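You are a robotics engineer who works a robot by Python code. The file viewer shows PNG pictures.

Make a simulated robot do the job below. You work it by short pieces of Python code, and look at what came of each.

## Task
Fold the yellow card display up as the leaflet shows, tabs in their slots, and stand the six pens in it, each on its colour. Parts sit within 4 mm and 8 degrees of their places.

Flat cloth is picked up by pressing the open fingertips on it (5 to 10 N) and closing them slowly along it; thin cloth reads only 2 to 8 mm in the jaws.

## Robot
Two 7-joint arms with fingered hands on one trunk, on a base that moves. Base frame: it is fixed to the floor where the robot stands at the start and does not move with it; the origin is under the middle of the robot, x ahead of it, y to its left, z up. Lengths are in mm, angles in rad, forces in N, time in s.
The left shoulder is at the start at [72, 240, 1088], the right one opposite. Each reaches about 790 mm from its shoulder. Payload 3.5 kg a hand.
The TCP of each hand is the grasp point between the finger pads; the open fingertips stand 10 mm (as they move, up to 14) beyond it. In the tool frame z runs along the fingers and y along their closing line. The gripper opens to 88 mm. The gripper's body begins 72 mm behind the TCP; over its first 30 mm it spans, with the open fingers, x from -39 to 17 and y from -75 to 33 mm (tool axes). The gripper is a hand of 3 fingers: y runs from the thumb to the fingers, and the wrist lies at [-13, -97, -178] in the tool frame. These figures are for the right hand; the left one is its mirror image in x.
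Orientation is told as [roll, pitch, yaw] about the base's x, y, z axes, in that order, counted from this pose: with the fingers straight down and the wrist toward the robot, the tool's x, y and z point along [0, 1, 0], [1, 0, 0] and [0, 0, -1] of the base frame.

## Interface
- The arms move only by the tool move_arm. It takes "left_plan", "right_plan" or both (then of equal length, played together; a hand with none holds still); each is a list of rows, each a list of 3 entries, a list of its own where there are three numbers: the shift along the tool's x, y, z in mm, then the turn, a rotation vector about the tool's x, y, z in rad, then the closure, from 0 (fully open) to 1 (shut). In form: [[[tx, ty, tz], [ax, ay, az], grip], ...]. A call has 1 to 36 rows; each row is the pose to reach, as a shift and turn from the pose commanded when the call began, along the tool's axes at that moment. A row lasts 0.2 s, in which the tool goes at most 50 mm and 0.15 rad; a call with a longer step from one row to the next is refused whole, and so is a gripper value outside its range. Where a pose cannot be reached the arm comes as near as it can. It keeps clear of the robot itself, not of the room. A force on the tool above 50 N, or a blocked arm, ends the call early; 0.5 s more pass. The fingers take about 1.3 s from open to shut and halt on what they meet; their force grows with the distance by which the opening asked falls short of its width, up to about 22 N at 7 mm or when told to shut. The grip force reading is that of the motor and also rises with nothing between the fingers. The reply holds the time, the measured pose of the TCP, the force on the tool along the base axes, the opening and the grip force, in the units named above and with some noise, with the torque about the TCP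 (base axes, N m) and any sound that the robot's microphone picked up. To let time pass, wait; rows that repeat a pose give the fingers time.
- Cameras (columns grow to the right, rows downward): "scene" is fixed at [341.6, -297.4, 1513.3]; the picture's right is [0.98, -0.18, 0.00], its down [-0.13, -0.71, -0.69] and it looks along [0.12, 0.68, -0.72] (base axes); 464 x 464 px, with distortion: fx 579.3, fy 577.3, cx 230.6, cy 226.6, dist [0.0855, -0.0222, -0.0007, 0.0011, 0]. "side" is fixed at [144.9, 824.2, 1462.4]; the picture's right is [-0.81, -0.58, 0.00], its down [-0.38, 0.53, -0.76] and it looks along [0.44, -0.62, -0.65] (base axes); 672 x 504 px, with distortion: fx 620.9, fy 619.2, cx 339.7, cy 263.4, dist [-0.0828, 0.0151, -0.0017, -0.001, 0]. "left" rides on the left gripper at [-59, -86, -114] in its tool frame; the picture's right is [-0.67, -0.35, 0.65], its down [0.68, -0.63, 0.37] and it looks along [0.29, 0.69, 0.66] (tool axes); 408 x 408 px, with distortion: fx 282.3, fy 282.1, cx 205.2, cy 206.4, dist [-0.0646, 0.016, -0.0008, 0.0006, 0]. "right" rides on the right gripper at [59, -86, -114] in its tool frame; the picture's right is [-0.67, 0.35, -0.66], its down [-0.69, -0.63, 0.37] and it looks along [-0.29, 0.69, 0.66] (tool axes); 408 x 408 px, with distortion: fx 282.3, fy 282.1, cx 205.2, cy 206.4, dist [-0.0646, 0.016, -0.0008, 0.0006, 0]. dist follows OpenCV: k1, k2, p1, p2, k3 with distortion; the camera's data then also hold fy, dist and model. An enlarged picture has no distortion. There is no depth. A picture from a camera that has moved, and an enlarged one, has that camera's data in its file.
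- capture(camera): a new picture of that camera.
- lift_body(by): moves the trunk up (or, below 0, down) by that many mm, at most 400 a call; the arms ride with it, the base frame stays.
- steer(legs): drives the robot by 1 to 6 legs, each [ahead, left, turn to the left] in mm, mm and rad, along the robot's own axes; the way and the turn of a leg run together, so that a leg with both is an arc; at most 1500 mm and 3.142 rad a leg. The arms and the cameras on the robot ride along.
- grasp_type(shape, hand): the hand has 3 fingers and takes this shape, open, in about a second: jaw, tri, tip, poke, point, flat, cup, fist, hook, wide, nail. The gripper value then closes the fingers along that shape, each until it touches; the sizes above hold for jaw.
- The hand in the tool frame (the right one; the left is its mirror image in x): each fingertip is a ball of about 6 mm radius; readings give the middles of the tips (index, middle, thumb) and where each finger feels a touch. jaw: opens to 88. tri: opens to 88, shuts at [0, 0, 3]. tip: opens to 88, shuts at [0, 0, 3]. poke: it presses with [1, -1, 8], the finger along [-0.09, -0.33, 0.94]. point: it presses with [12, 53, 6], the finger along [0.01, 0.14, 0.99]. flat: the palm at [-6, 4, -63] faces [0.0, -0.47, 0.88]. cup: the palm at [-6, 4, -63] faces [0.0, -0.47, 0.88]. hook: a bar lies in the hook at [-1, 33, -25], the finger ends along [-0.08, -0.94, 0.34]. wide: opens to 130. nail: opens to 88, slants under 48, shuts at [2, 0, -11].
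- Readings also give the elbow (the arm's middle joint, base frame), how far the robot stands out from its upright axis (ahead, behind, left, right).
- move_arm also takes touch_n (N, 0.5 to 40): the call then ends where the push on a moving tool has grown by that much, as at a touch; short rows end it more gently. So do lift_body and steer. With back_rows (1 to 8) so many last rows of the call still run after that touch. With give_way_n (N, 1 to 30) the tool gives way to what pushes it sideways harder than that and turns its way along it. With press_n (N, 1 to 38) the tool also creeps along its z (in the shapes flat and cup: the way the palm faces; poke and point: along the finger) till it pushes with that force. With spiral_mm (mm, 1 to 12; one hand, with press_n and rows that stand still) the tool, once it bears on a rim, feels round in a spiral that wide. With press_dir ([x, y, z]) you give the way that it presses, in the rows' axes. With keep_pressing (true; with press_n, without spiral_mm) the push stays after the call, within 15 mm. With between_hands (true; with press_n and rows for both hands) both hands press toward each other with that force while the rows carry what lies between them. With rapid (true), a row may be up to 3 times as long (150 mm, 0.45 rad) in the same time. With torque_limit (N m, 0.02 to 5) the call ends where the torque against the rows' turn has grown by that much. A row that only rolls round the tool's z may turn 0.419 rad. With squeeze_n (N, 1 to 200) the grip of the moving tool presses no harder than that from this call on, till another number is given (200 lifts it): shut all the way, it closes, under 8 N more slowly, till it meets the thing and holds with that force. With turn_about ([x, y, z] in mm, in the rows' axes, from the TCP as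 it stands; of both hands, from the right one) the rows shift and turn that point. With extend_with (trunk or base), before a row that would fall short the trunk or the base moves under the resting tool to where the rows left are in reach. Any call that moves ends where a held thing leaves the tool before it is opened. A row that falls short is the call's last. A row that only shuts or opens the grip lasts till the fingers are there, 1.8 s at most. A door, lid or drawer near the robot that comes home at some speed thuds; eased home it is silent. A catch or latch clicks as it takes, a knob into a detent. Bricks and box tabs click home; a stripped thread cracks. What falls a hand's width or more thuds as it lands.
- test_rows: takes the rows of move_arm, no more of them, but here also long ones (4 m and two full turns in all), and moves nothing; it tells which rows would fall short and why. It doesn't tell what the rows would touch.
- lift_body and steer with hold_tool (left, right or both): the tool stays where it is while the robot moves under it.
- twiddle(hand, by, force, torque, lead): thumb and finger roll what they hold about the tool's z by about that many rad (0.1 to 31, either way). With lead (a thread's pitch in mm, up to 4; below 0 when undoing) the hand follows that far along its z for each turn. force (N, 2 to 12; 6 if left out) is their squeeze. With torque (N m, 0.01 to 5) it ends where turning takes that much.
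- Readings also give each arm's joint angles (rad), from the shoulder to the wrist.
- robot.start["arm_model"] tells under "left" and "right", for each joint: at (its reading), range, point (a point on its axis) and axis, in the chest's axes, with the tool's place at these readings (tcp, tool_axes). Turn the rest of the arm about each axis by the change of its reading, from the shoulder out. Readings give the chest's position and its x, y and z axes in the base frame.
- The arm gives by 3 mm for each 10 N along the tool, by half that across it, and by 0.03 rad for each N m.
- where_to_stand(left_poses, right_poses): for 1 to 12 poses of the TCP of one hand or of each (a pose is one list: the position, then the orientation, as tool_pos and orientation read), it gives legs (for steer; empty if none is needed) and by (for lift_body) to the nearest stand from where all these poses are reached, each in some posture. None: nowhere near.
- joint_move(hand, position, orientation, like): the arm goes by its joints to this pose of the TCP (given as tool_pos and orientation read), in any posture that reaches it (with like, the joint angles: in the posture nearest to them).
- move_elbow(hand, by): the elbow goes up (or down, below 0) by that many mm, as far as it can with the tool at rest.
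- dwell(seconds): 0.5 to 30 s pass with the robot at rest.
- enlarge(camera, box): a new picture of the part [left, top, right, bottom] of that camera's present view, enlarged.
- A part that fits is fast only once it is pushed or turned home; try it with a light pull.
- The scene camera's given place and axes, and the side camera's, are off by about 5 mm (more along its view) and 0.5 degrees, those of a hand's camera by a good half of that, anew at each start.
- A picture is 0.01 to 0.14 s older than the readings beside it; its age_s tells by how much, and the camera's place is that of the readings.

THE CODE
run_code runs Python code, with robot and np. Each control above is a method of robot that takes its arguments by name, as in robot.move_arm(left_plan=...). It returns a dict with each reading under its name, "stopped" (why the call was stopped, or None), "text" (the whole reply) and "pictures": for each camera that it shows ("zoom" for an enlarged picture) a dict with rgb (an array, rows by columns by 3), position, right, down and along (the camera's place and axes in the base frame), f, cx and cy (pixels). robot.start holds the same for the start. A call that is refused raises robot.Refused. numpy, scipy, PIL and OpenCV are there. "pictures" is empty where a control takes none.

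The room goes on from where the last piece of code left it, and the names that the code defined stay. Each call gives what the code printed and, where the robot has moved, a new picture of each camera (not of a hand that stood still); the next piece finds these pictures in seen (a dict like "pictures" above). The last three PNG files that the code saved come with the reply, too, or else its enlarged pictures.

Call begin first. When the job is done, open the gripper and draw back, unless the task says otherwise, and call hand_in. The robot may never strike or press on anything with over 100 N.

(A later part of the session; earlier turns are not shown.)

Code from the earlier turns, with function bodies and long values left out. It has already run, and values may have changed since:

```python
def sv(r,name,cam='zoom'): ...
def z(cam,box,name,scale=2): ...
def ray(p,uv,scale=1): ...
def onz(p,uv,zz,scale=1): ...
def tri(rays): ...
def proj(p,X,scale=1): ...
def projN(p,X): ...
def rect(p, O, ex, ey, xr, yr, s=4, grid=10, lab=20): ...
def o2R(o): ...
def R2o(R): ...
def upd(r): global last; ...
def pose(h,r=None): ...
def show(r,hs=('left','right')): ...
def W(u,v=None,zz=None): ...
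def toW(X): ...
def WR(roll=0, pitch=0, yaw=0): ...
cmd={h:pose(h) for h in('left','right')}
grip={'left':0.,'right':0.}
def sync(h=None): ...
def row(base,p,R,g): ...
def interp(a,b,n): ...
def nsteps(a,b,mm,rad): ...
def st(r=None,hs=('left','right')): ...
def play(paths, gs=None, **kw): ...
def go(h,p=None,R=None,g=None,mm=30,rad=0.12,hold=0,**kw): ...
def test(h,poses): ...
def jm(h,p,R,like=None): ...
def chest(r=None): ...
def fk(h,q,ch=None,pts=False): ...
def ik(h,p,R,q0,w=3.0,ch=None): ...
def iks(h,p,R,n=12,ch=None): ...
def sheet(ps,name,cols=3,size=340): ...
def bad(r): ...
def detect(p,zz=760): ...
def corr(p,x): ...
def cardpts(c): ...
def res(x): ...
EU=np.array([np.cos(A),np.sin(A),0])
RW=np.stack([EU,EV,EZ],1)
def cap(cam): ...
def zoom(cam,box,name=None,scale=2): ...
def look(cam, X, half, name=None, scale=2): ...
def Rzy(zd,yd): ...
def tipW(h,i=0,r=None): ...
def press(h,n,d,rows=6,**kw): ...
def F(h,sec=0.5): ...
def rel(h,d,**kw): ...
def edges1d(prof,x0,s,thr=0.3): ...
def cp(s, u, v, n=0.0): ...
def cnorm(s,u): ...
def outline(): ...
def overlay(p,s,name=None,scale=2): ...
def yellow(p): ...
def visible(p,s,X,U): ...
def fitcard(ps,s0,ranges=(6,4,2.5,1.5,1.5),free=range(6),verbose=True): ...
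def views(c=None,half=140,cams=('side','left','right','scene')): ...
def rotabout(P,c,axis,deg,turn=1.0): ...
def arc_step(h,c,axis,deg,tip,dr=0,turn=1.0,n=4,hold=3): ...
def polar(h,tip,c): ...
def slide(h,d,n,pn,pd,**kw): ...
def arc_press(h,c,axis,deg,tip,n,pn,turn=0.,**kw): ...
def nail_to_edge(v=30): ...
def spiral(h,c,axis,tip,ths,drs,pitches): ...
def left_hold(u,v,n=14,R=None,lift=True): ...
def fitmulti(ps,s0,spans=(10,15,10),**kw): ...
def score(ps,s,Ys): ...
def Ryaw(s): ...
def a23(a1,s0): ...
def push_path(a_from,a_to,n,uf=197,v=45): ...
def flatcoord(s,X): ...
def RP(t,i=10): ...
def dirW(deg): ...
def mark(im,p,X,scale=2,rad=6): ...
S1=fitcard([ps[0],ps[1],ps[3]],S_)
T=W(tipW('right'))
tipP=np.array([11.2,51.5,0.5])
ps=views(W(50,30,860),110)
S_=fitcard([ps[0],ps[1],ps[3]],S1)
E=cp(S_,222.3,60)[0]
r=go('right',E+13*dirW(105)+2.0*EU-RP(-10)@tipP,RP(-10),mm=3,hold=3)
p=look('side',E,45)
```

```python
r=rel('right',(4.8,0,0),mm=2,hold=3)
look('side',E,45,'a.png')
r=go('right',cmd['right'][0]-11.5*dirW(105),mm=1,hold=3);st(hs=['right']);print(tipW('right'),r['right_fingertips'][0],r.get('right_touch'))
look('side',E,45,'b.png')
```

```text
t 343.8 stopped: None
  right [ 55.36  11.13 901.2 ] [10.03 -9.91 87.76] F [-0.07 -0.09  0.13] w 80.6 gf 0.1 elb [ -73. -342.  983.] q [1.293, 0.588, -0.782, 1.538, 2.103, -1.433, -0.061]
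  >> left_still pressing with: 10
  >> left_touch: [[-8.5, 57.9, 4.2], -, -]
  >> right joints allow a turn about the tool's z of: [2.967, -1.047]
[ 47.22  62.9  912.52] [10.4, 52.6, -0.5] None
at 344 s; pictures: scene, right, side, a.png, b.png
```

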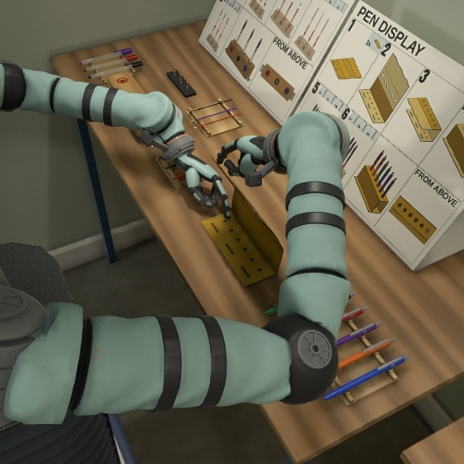

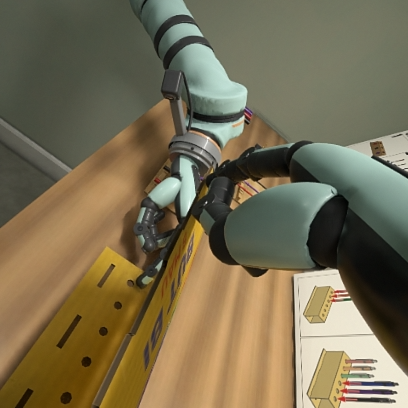

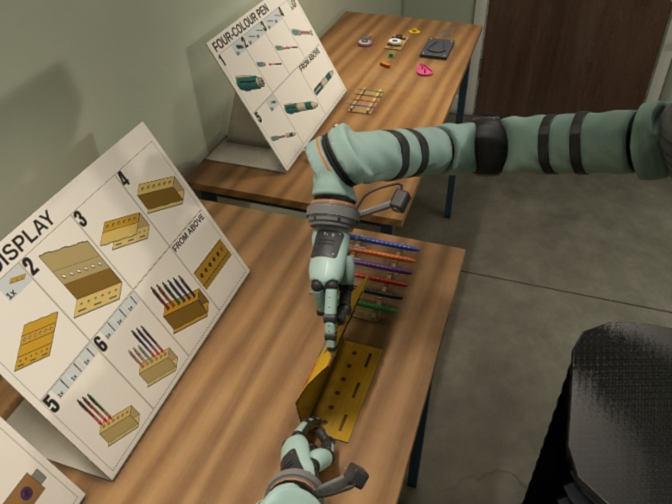

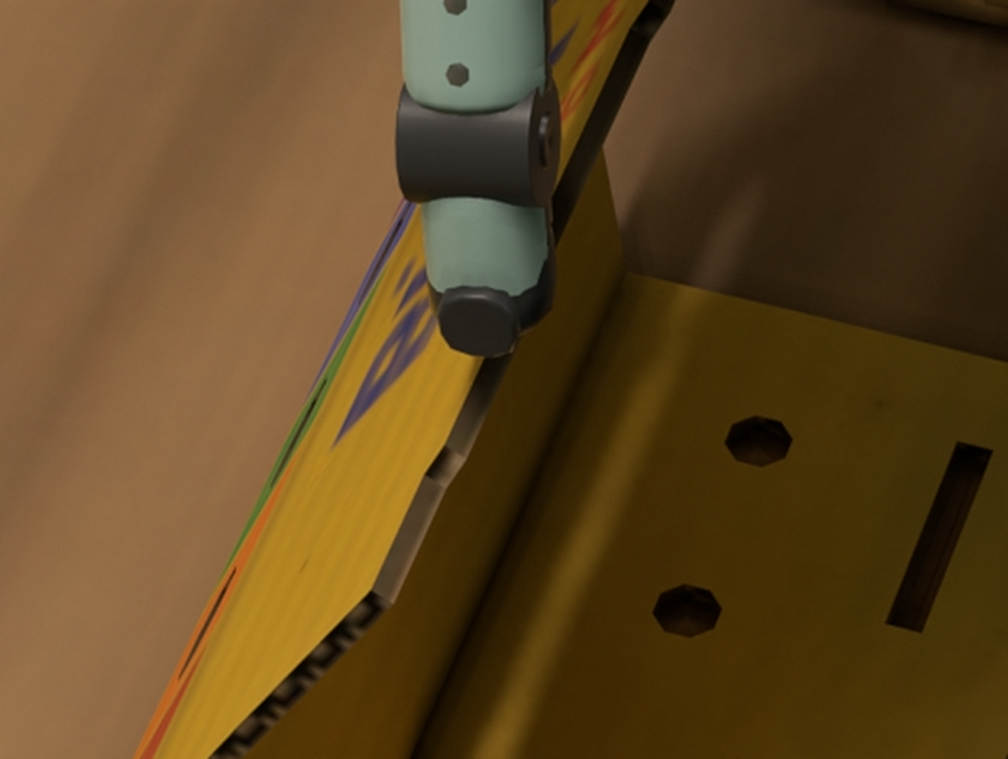

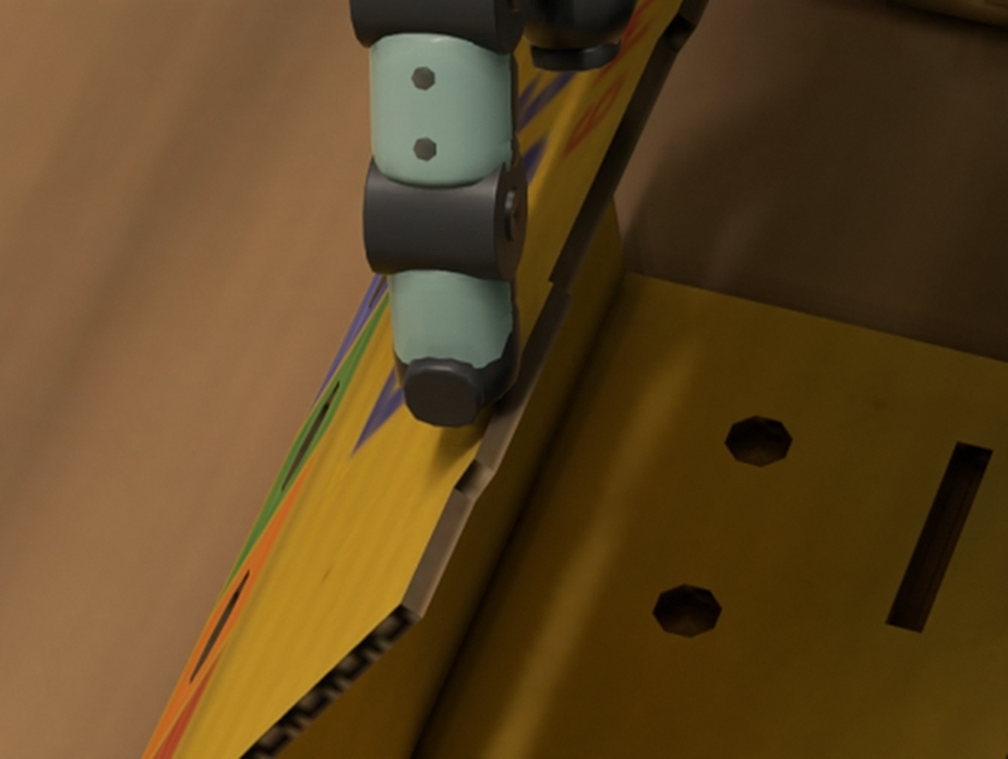

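```python
ps=views(W(50,30,860),110);S_=fitcard([ps[0],ps[1],ps[3]],S_)
Ec=cp(S_,222.3,60,-1)[0];Tc=cmd['right'][0]+cmd['right'][1]@tipP;print(toW(Ec),toW(Tc))
bias=Tc-(Ec+5.5*dirW(45));print(RW.T@bias)
P=[];a0=S_[3:].copy();a1_=np.array([104,46,12.])
for t in np.linspace(0,1,31)[1:]:
    s=np.r_[S_[:3],a0+(a1_-a0)*t];R=RP(-10+55*t,10-4*t)
    P.append((cp(s,222.3,60,-1)[0]+5.5*dirW(45+55*t)+bias*(1-0.5*t)-R@tipP,R))
print(test('right',P)['text'])
r=play({'right':P+[P[-1]]*3});st()
ps=views(W(20,30,830),120);S1=fitmulti([ps[0],ps[1],ps[3]],s)
overlay(ps[0],S1,'a.png');overlay(ps[1],S1,'b.png');look('side',cp(S1,222.3,60)[0],45,'c.png')
```

```text
card [15.32  1.67 -0.58 81.41 31.72  7.32] n [197, 235, 215] med 0.25
[ 39.8   61.42 909.76] [ 46.29  61.48 910.49]
[ 2.6   0.1  -3.16]
every row is in reach
right fingertips at the last pose, as now bent (base frame): [[377.0, 405.0, 864.0], [380.0, 339.0, 906.0], [371.0, 372.0, 875.0]]
t 350.5 stopped: None
  left [ 27.23 109.41 758.4 ] [-45.21  -1.09 -35.54] F [-0.8   0.04 10.36] w 0.0 gf 0.0 elb [-216.  431.  923.] q [0.682, 0.962, -0.696, 1.676, 2.119, -0.937, 0.159]
  right [-18.57  10.47 868.3 ] [-44.63  -4.13  93.83] F [-0.11 -0.07 -0.09] w 80.6 gf 0.1 elb [-138. -374.  901.] q [0.962, 0.616, -0.956, 2.327, 0.789, -1.379, 0.155]
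  >> left_still pressing with: 10
  >> left_touch: [[-8.9, 57.6, 5.1], -, -]
  >> right joints allow a turn about the tool's z of: [1.571, -5.061]
card [ 15.28   1.82  -0.59  84.96  46.46 149.64] n [218, 139, 222] med 0.31
at 351 s; pictures: scene, right, left, side, a.png, b.png, c.png
```

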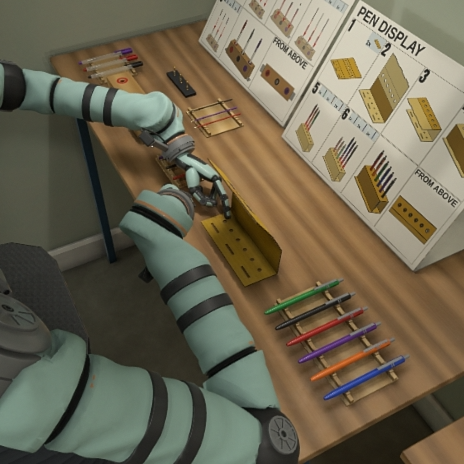

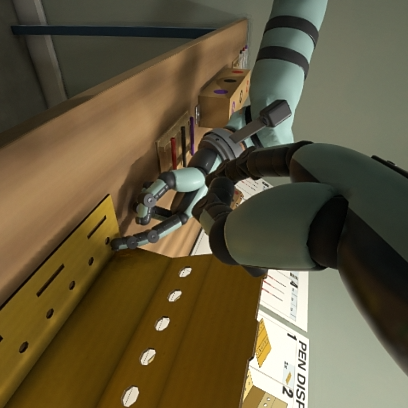

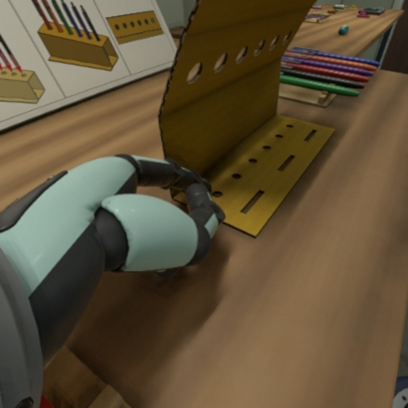

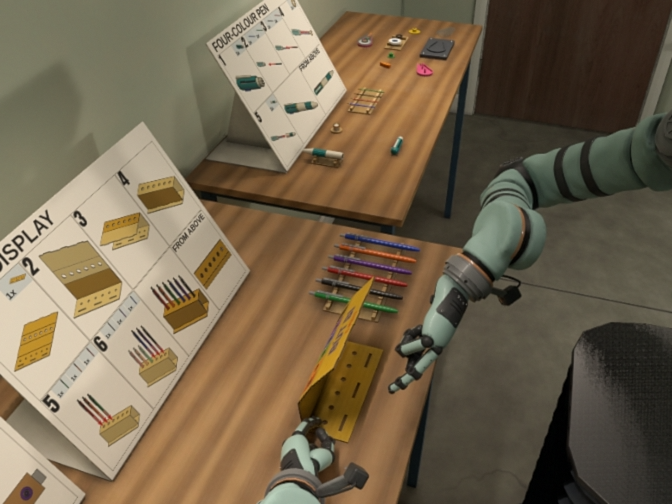

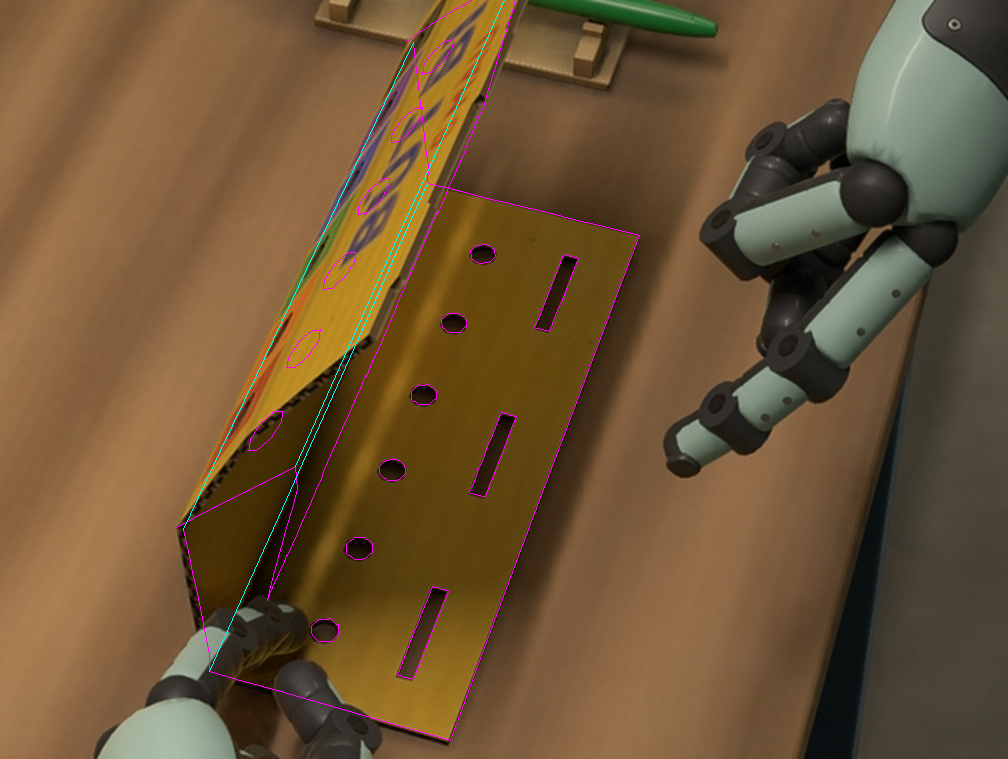

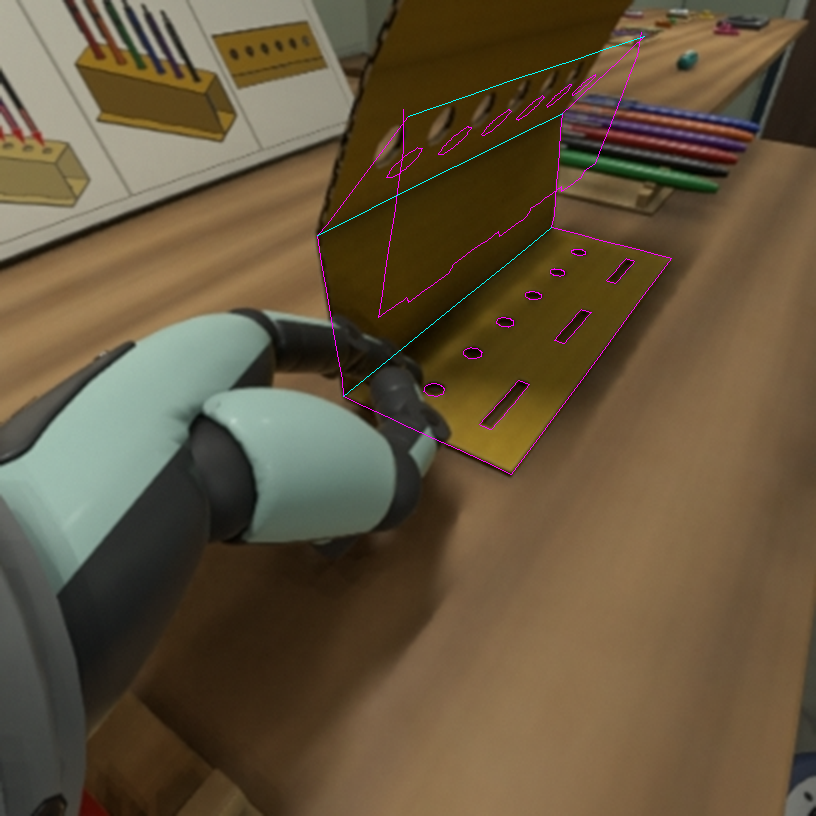

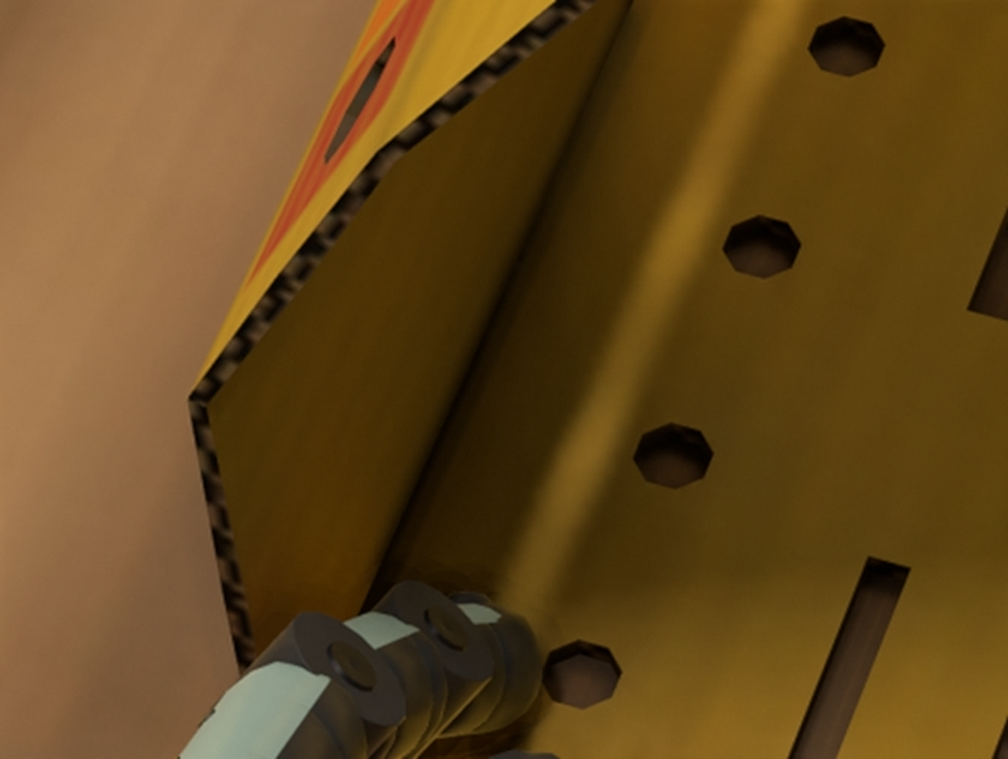

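```python
S_=fitcard([ps[0],ps[1],ps[3]],[15.3,1.7,-0.58,85,31,8])
R=RP(-20,8)
T0=cmd['right'][0]+cmd['right'][1]@tipP
r=go('right',W(-30,60,950)-RP(20,8)@tipP,RP(20,8),mm=20)
r=go('right',W(75,60,945)-R@tipP,R,mm=20)
r=go('right',cp(S_,206,62,-16)[0]-R@tipP,R,mm=10)
r=go('right',cp(S_,206,62,-7)[0]-R@tipP,R,mm=3,hold=1)
def face_path(a0,a1_,u0,u1,t0,t1,n,nf=-7,v=62,i=8):
    P=[]
    for t in np.linspace(0,1,n+1)[1:]:
        s=np.r_[S_[:3],np.array(a0)+(np.array(a1_)-np.array(a0))*t];R=RP(t0+(t1-t0)*t,i)
        P.append((cp(s,u0+(u1-u0)*t,v,nf)[0]-R@tipP,R))
    return P,s
P,s=face_path(S_[3:],[105,48,12],206,205,-20,0,18)
P2,s=face_path([105,48,12],[103,72,14],205,204,0,15,14)
r=play({'right':P+P2+[P2[-1]]*3});st()
ps=views(W(20,30,810),120);S1=fitmulti([ps[0],ps[1],ps[3]],s+[0,0,0,5,-5,0])
overlay(ps[0],S1,'a.png');overlay(ps[1],S1,'b.png');overlay(ps[2],S1,'c.png');print(flatcoord(S1,W(tipW('right'))))
```

```text
card [15.25  1.86 -0.7  84.83 31.01  7.18] n [238, 212, 247] med 0.27
t 363.5 stopped: None
  left [ 26.62 110.13 757.7 ] [-45.15  -1.26 -35.48] F [-0.56  0.37 10.39] w 0.0 gf 0.0 elb [-215.  427.  924.] q [0.681, 0.96, -0.696, 1.676, 2.117, -0.935, 0.155]
  right [ -9.15  13.96 819.7 ] [-14.55  -7.85  91.37] F [-0.33  0.53  1.  ] w 0.1 gf 0.0 elb [-130. -370.  907.] q [0.974, 0.595, -0.848, 2.019, 1.349, -1.265, 0.016]
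  >> left_still pressing with: 10
  >> left_touch: [[-9.5, 56.9, 4.0], -, -]
  >> right_touch: [[11.6, 50.5, 6.0], -, -]
  >> right joints allow a turn about the tool's z of: [1.745, -4.363]
card [ 13.78   3.63  -2.37 100.65  72.84  13.28] n [132, 156, 50] med 0.24
[208.    60.66  -6.21]
at 363 s; pictures: scene, right, side, a.png, b.png, c.png
```

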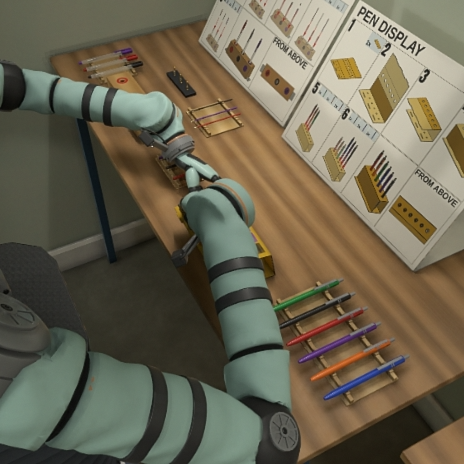

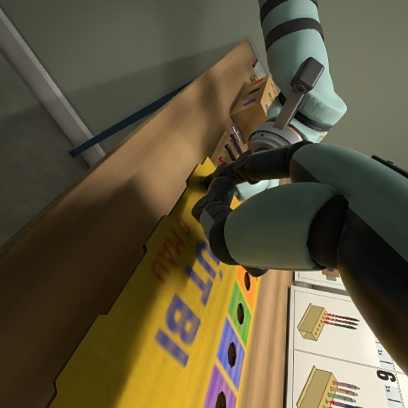

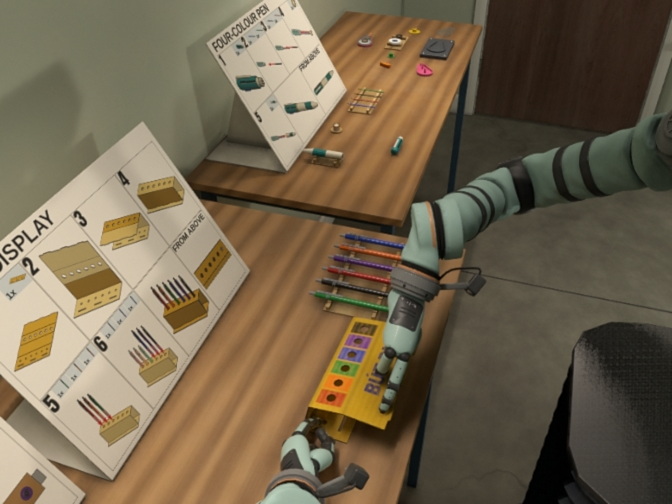

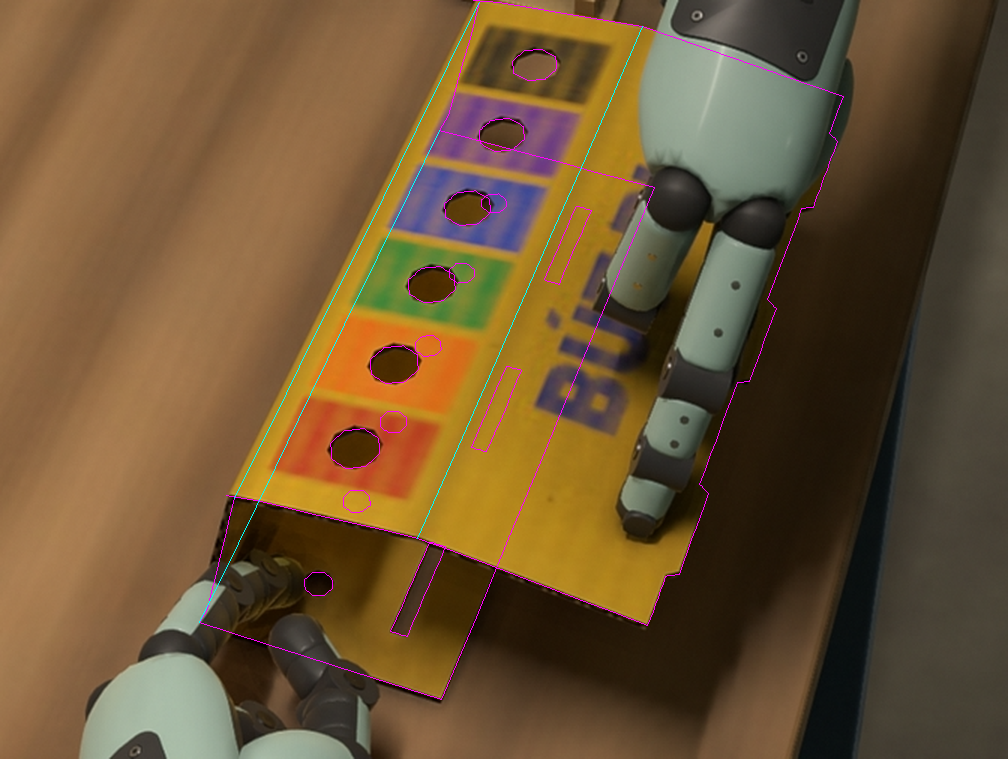

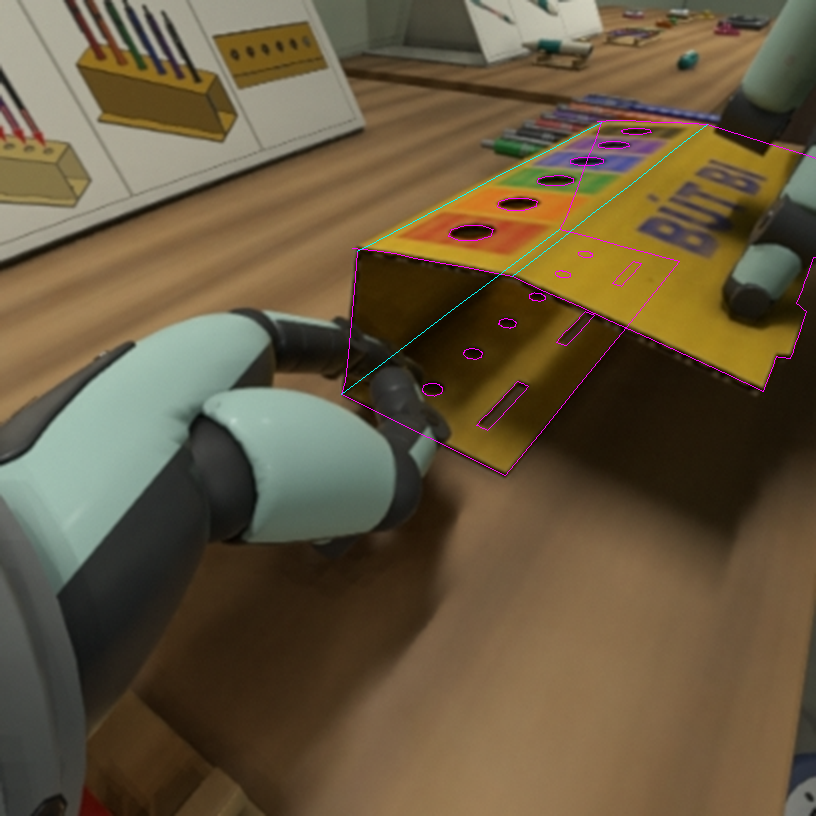

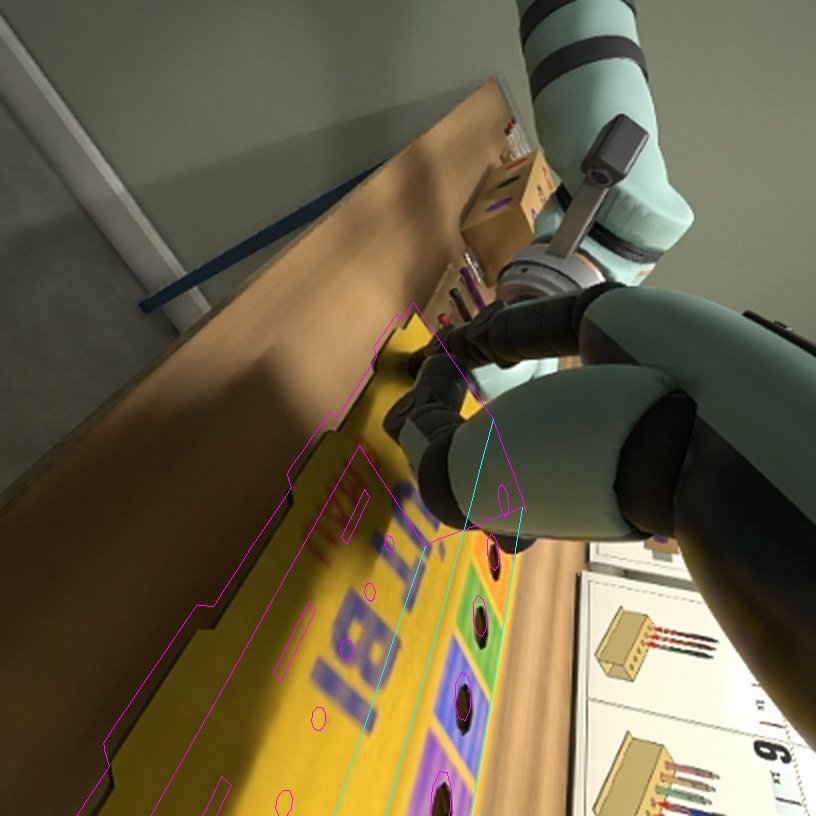

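```python
S_=S1.copy()
uf,vf,nf=flatcoord(S_,cmd['right'][0]+cmd['right'][1]@tipP);print(uf,vf,nf)
P,s=face_path(S_[3:],[91,110,16],uf,uf-1,15,32,20,nf=nf,v=vf)
r=play({'right':P+[P[-1]]*3});st()
ps=views(W(20,30,790),110);S1=fitmulti([ps[0],ps[1],ps[3]],s)
overlay(ps[0],S1,'a.png');overlay(ps[1],S1,'b.png');print(flatcoord(S1,W(tipW('right'))),toW(cp(S1,222.3,60)[0]))
```

```text
207.0 59.19134777046737 -4.090674720035484
t 368.2 stopped: None
  left [ 26.62 110.13 757.9 ] [-45.21  -1.15 -35.54] F [ 0.17 -0.07 10.73] w 0.0 gf 0.1 elb [-216.  431.  924.] q [0.682, 0.96, -0.696, 1.674, 2.119, -0.937, 0.155]
  right [  7.33  13.3  779.9 ] [-32.14  -6.65  92.  ] F [-1.17 -0.25  0.52] w 80.3 gf 0.1 elb [-170. -370.  865.] q [0.817, 0.55, -0.899, 2.037, 0.885, -1.122, -0.112]
  >> left_still pressing with: 10
  >> left_touch: [[-9.0, 57.6, 4.2], -, -]
  >> right_touch: [[10.4, 51.0, 4.5], -, -]
  >> right joints allow a turn about the tool's z of: [1.222, -5.061]
card [ 14.12   3.3   -2.48  98.6  106.75  12.13] n [103, 101, 114] med 0.28
[201.    59.9   -6.28] [-17.33  64.72 762.04]
at 368 s; pictures: scene, right, side, a.png, b.png
```

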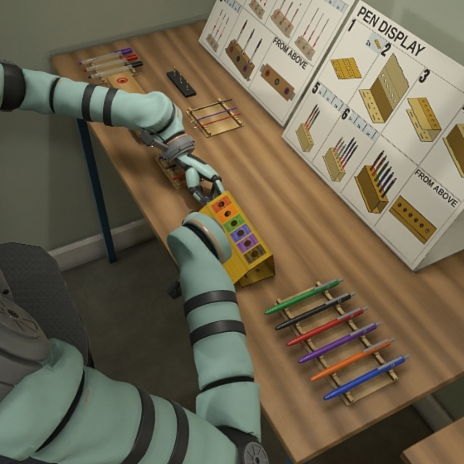

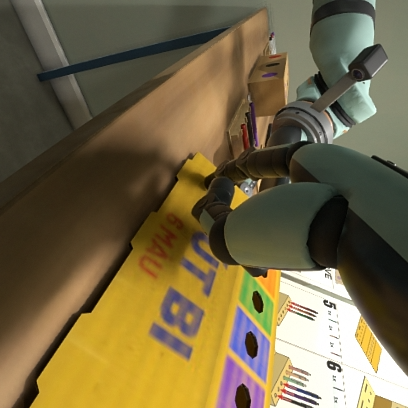

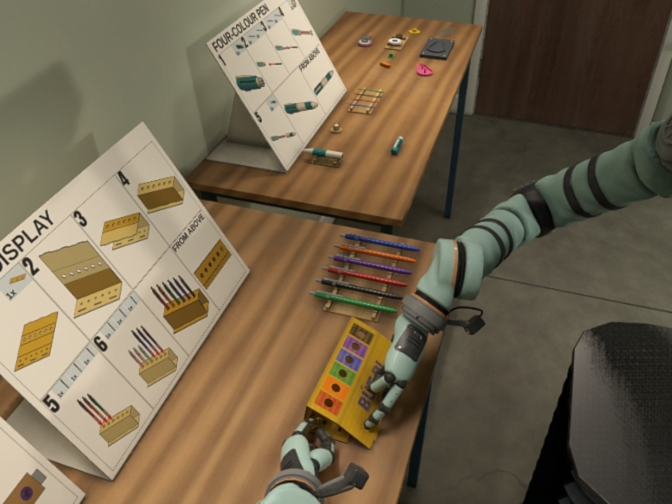

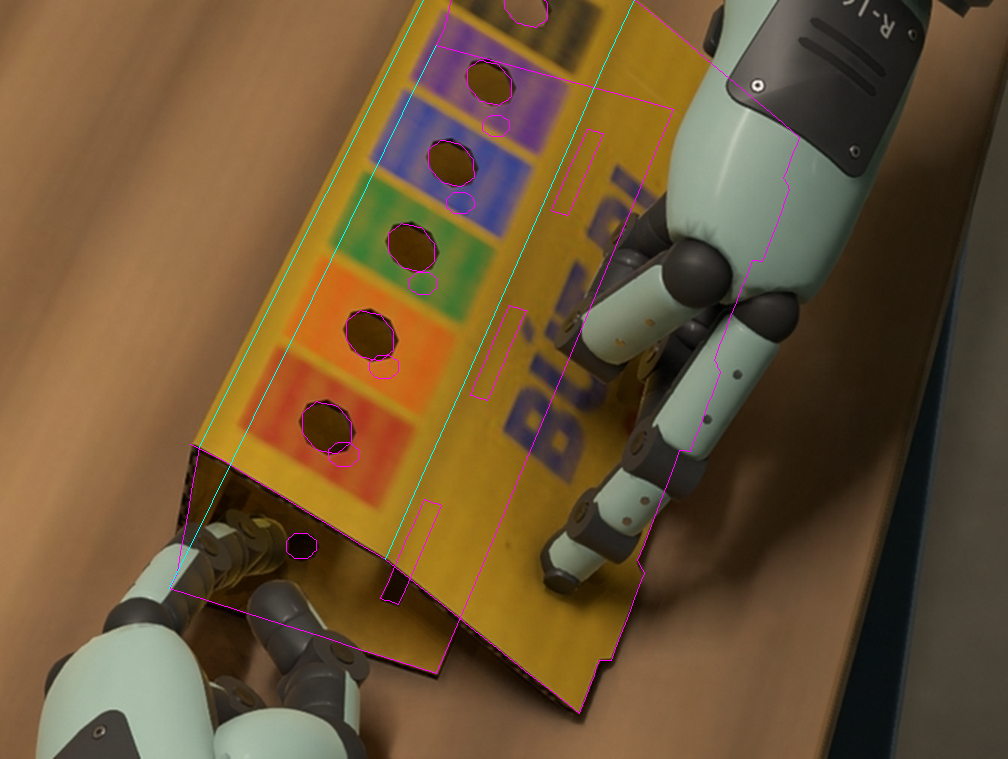

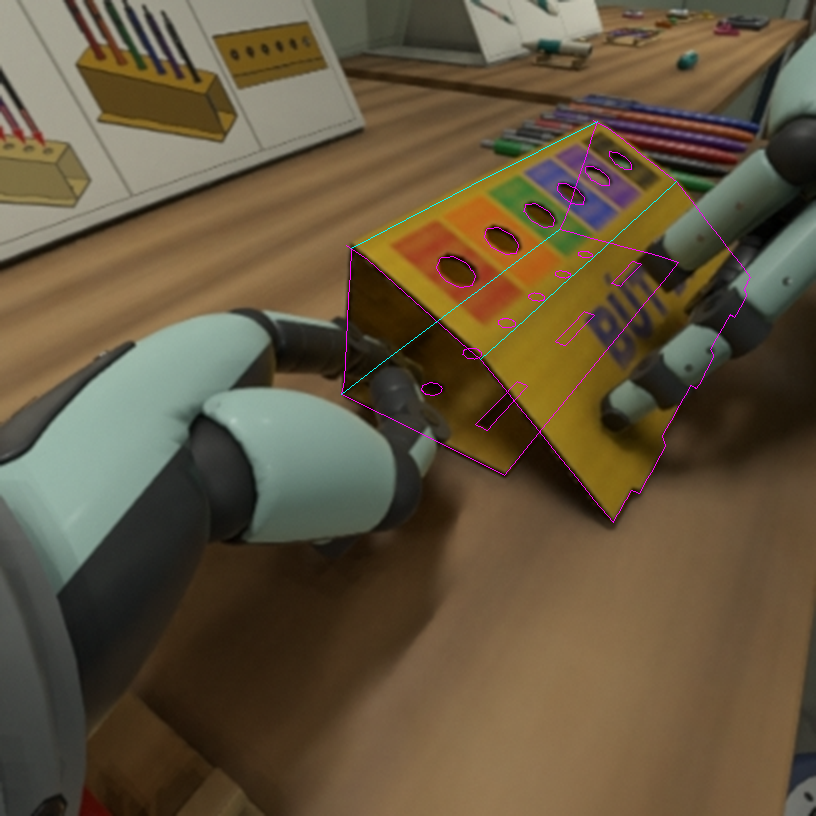

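```python
S_=S1.copy()
for i in range(2): print(F('right',15))
r=rel('right',(8,0,2),mm=1,hold=3)
ps=views(W(20,30,790),110);S1=fitmulti([ps[0],ps[1],ps[3]],S_+[0,0,0,-5,3,8],spans=(5,5,5));print(flatcoord(S1,W(tipW('right'))),toW(cp(S1,222.3,60)[0]))
for i in range(3): print(F('right',20))
ps=views(W(20,30,790),110);S1=fitcard([ps[0],ps[1],ps[3]],S1);print(flatcoord(S1,W(tipW('right'))),toW(cp(S1,222.3,60)[0]))
overlay(ps[0],S1,'a.png');overlay(ps[1],S1,'b.png')
```

```text
[-0.42  0.09  0.44]
[-0.29 -0.05  0.38]
card [ 14.05   3.49  -2.61  91.16 114.37   9.29] n [105, 92, 108] med 0.3
[199.5   59.88  -4.91] [-11.5   64.71 764.67]
[-0.5   0.05  0.34]
[-0.39  0.12  0.47]
[-0.43  0.1   0.38]
card [ 13.97   3.44  -2.65  96.13 112.     8.79] n [104, 101, 108] med 0.29
[194.    60.6   -6.39] [-14.22  64.8  760.77]
at 461 s; pictures: scene, right, left, side, a.png, b.png
```

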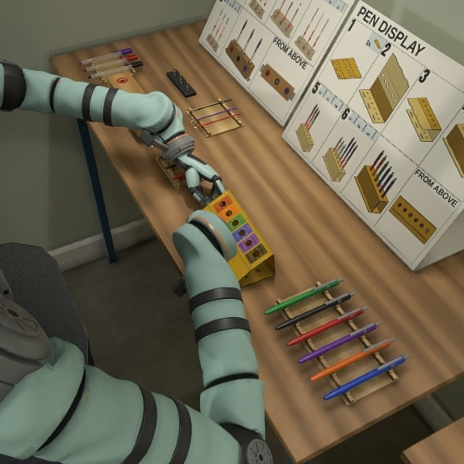

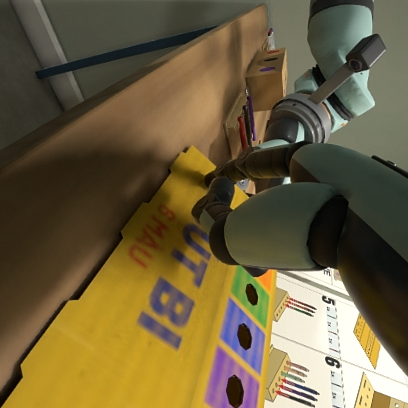

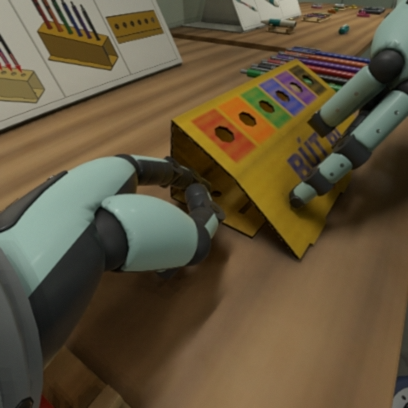

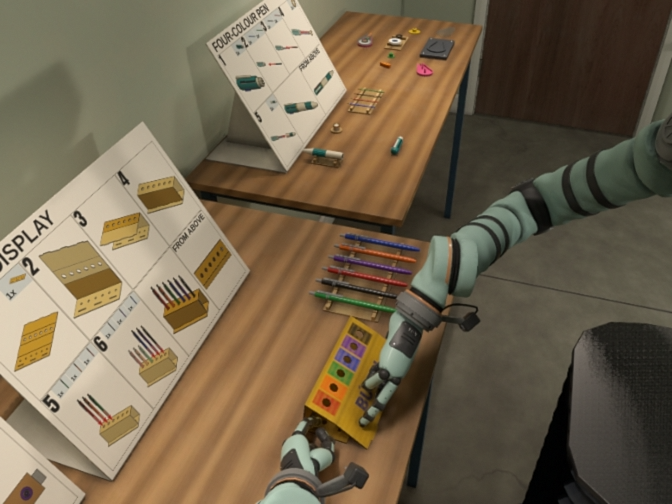

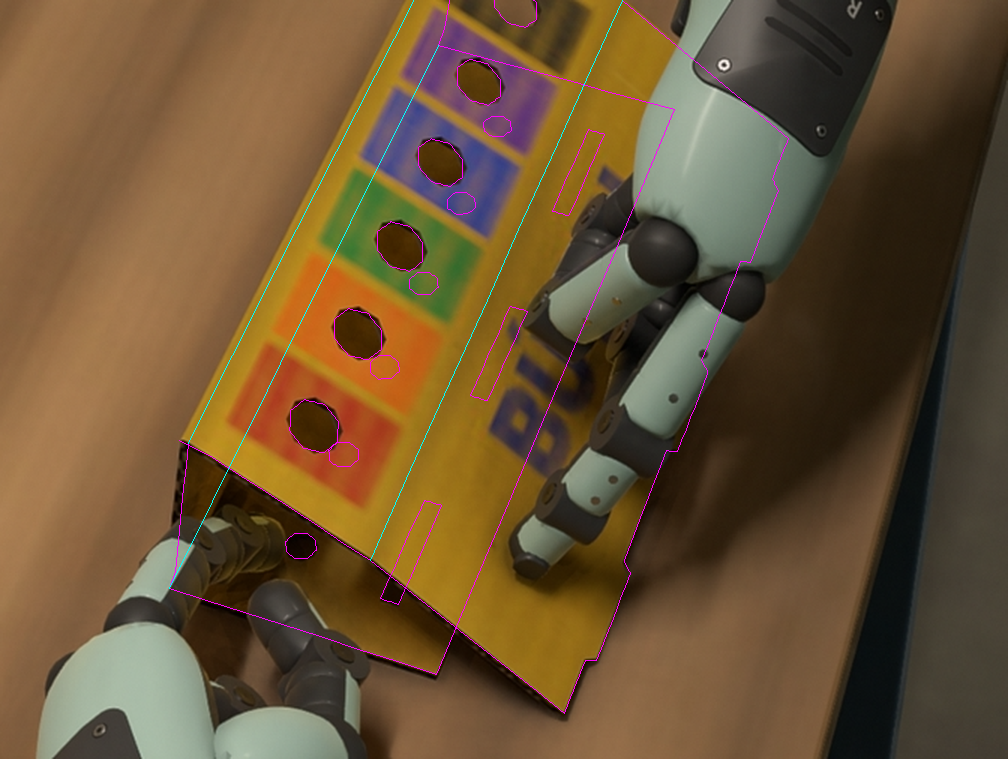

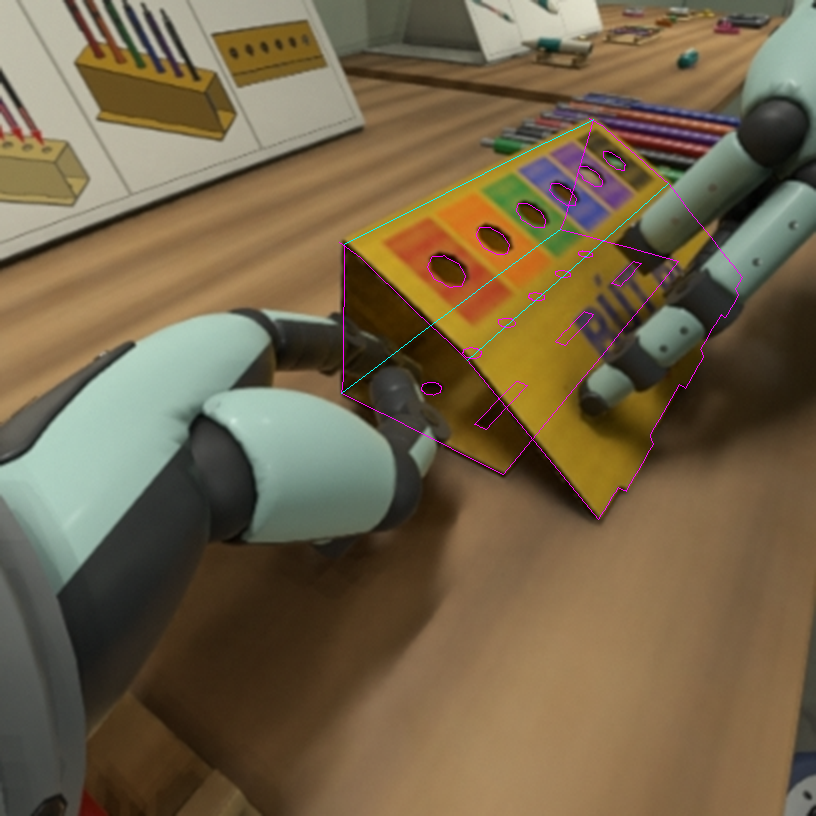

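```python
S_=S1.copy()
uf,vf,nf=flatcoord(S_,cmd['right'][0]+cmd['right'][1]@tipP)
P,s=face_path(S_[3:],[84,75,8],uf,uf,32,20,20,nf=nf-1,v=vf)
r=play({'right':P+[P[-1]]*5});st(hs=['right'])
ps=views(W(20,30,800),110);S1=fitmulti([ps[0],ps[1],ps[3]],[*S_[:3],88,90,8],spans=(5,8,5))
overlay(ps[0],S1,'a.png');overlay(ps[1],S1,'b.png')
```

```text
t 466.3 stopped: None
  right [ 24.49  11.47 844.2 ] [-20.17  -7.45  90.23] F [ 0.45  0.09 -0.06] w 80.6 gf 0.1 elb [-117. -366.  918.] q [1.031, 0.597, -0.817, 1.991, 1.312, -1.272, 0.012]
  >> left_still pressing with: 10
  >> left_touch: [[-8.5, 57.1, 3.7], -, -]
  >> right joints allow a turn about the tool's z of: [1.745, -4.189]
card [13.99  3.68 -2.49 86.96 90.94  8.1 ] n [141, 157, 49] med 0.22
at 466 s; pictures: scene, right, left, side, a.png, b.png
```

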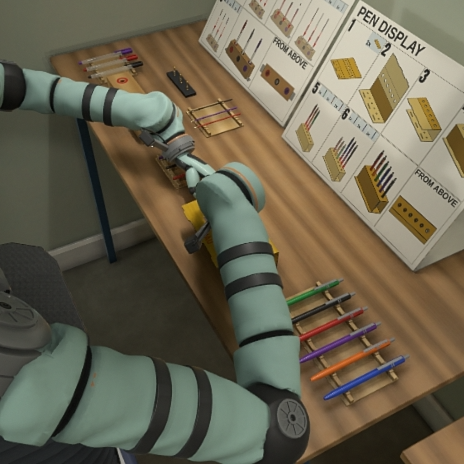

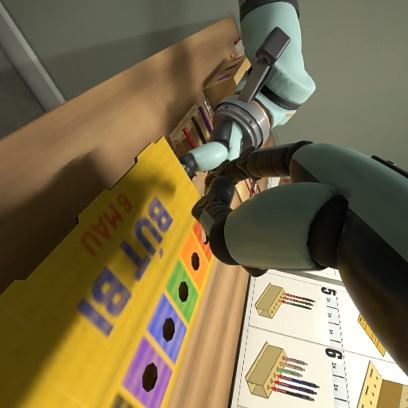

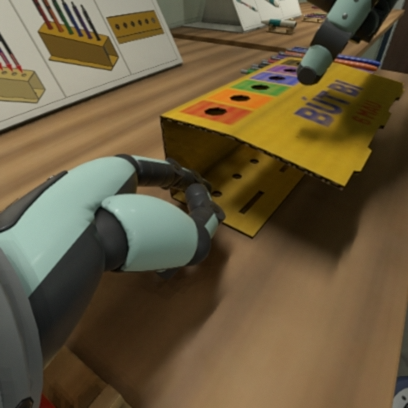

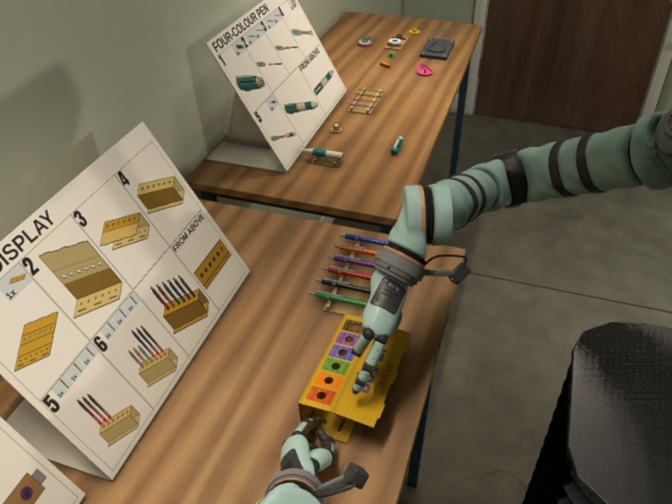

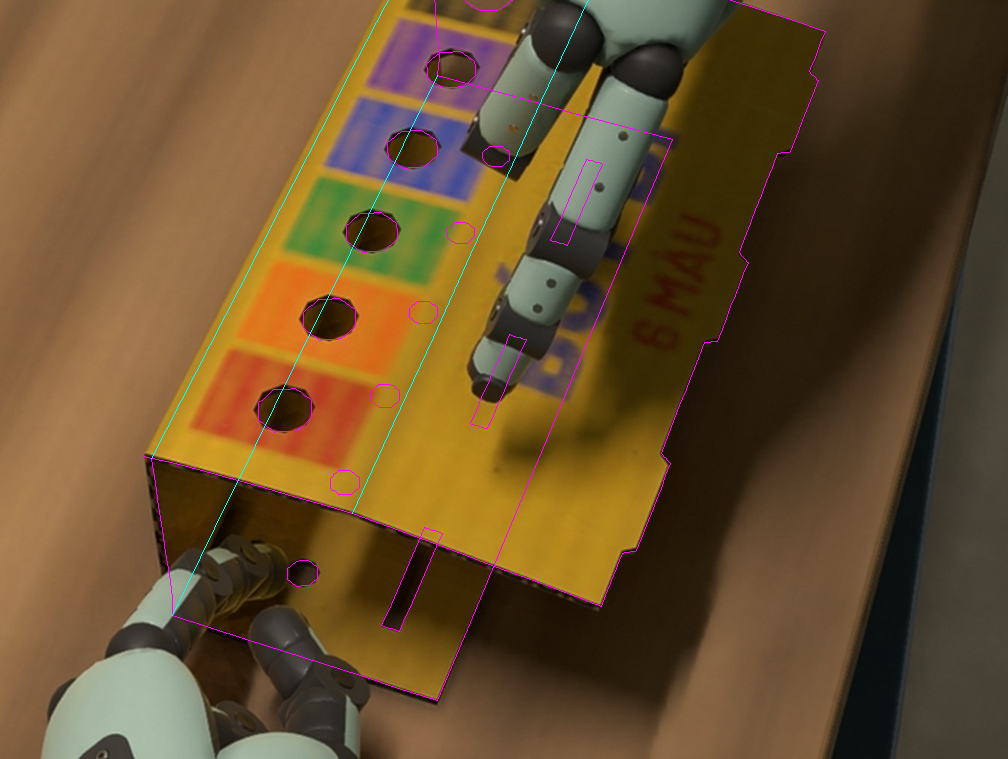

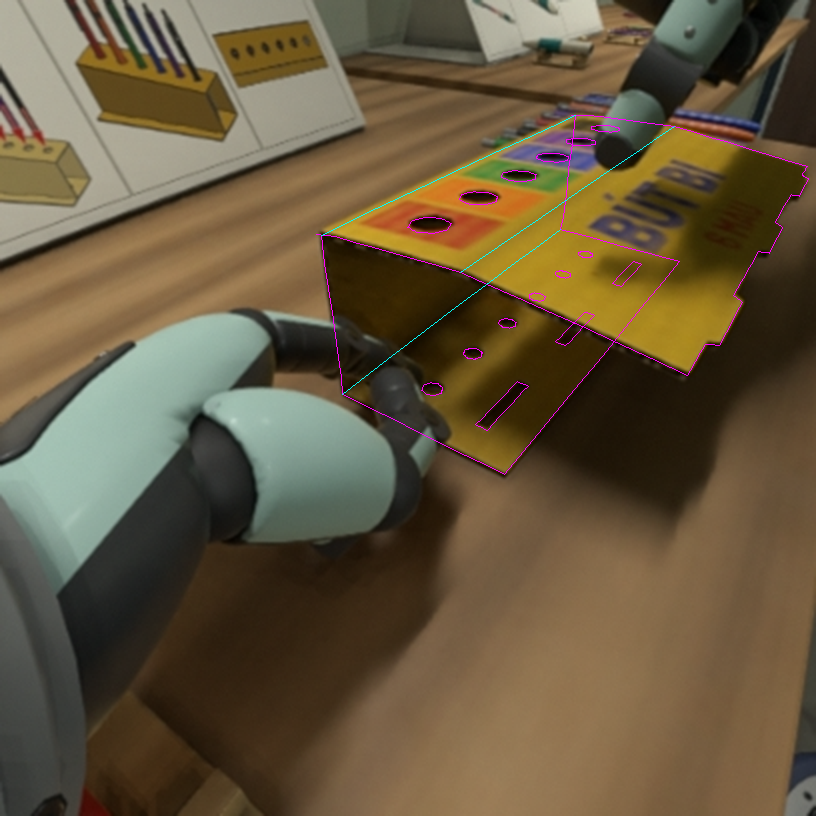

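```python
S_=S1.copy()
r=rel('right',(0,0,50),mm=15)
r=go('right',W(20,20,920),WR(0,0,30),mm=20,rad=0.1)
r=go('right',W(20,30,920),WR(0,0,0),mm=20,rad=0.1);st(hs=['right'])
r=upd(robot.grasp_type(shape='jaw',hand='right'));grip['right']=0.;sync('right')
JT=[]
for g in(0,0.1,0.2,0.3,0.4,0.5,0.6,0.7,0.8,0.9):
    r=go('right',g=g,hold=3);JT.append((g,r['right_grip_width'],np.array(r['right_fingertips'])));print(g,r['right_grip_width'],r['right_fingertips'])
r=go('right',g=0.1,hold=3)
r=press('left',2,(0,0,-1),rows=8)
r=rel('left',(0,0,7),mm=1.0,hold=1)
r=rel('left',(10,45,20),mm=6,hold=1)
ps=views(W(20,30,800),120);S1=fitmulti([ps[0],ps[1],ps[3]],S_,spans=(3,3,3))
overlay(ps[0],S1,'a.png');overlay(ps[3],S1,'b.png')
```

```text
t 471.8 stopped: None
  right [ 20.03  30.96 921.2 ] [ 0.11  0.   -0.24] F [ 0.22 -0.28 -0.5 ] w 80.6 gf 0.1 elb [ -47. -262. 1058.] q [1.63, 0.44, -1.129, 1.922, 1.696, -2.321, 2.512]
  >> left_still pressing with: 10
  >> left_touch: [[-9.3, 56.4, 3.7], -, -]
  >> right joints allow a turn about the tool's z of: [0.873, -2.793]
0 86.2 [[6.0, 50.2, 1.3], [-9.1, 49.8, 3.8], [-0.2, -51.2, 1.0]]
0.1 80.3 [[4.8, 46.5, 2.4], [-9.2, 45.8, 3.1], [-0.3, -45.8, 1.4]]
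0.2 71.3 [[5.0, 41.2, 3.3], [-9.1, 41.1, 3.0], [-0.3, -42.2, 1.8]]
0.3 63.3 [[5.4, 36.1, 4.4], [-9.6, 37.2, 2.7], [-0.2, -36.9, 3.4]]
0.4 50.8 [[4.8, 32.2, 2.7], [-8.3, 31.8, 3.0], [0.4, -33.0, 2.1]]
0.5 42.6 [[5.0, 28.3, 2.9], [-9.7, 27.4, 2.2], [0.6, -27.6, 2.7]]
0.6 36.2 [[5.3, 22.9, 3.1], [-9.0, 24.5, 3.4], [-0.2, -23.4, 2.6]]
0.7 26.1 [[5.3, 18.7, 3.7], [-9.4, 18.6, 3.6], [0.2, -19.3, 2.0]]
0.8 18.2 [[5.0, 15.2, 2.5], [-9.3, 15.2, 3.8], [-0.3, -14.1, 2.4]]
0.9 9.1 [[5.2, 8.9, 3.2], [-8.6, 10.2, 2.5], [0.1, -10.4, 2.2]]
card [12.39  4.77 -2.59 86.81 90.1   9.27] n [154, 146, 35] med 0.16
at 496 s; pictures: scene, right, left, side, a.png, b.png
```

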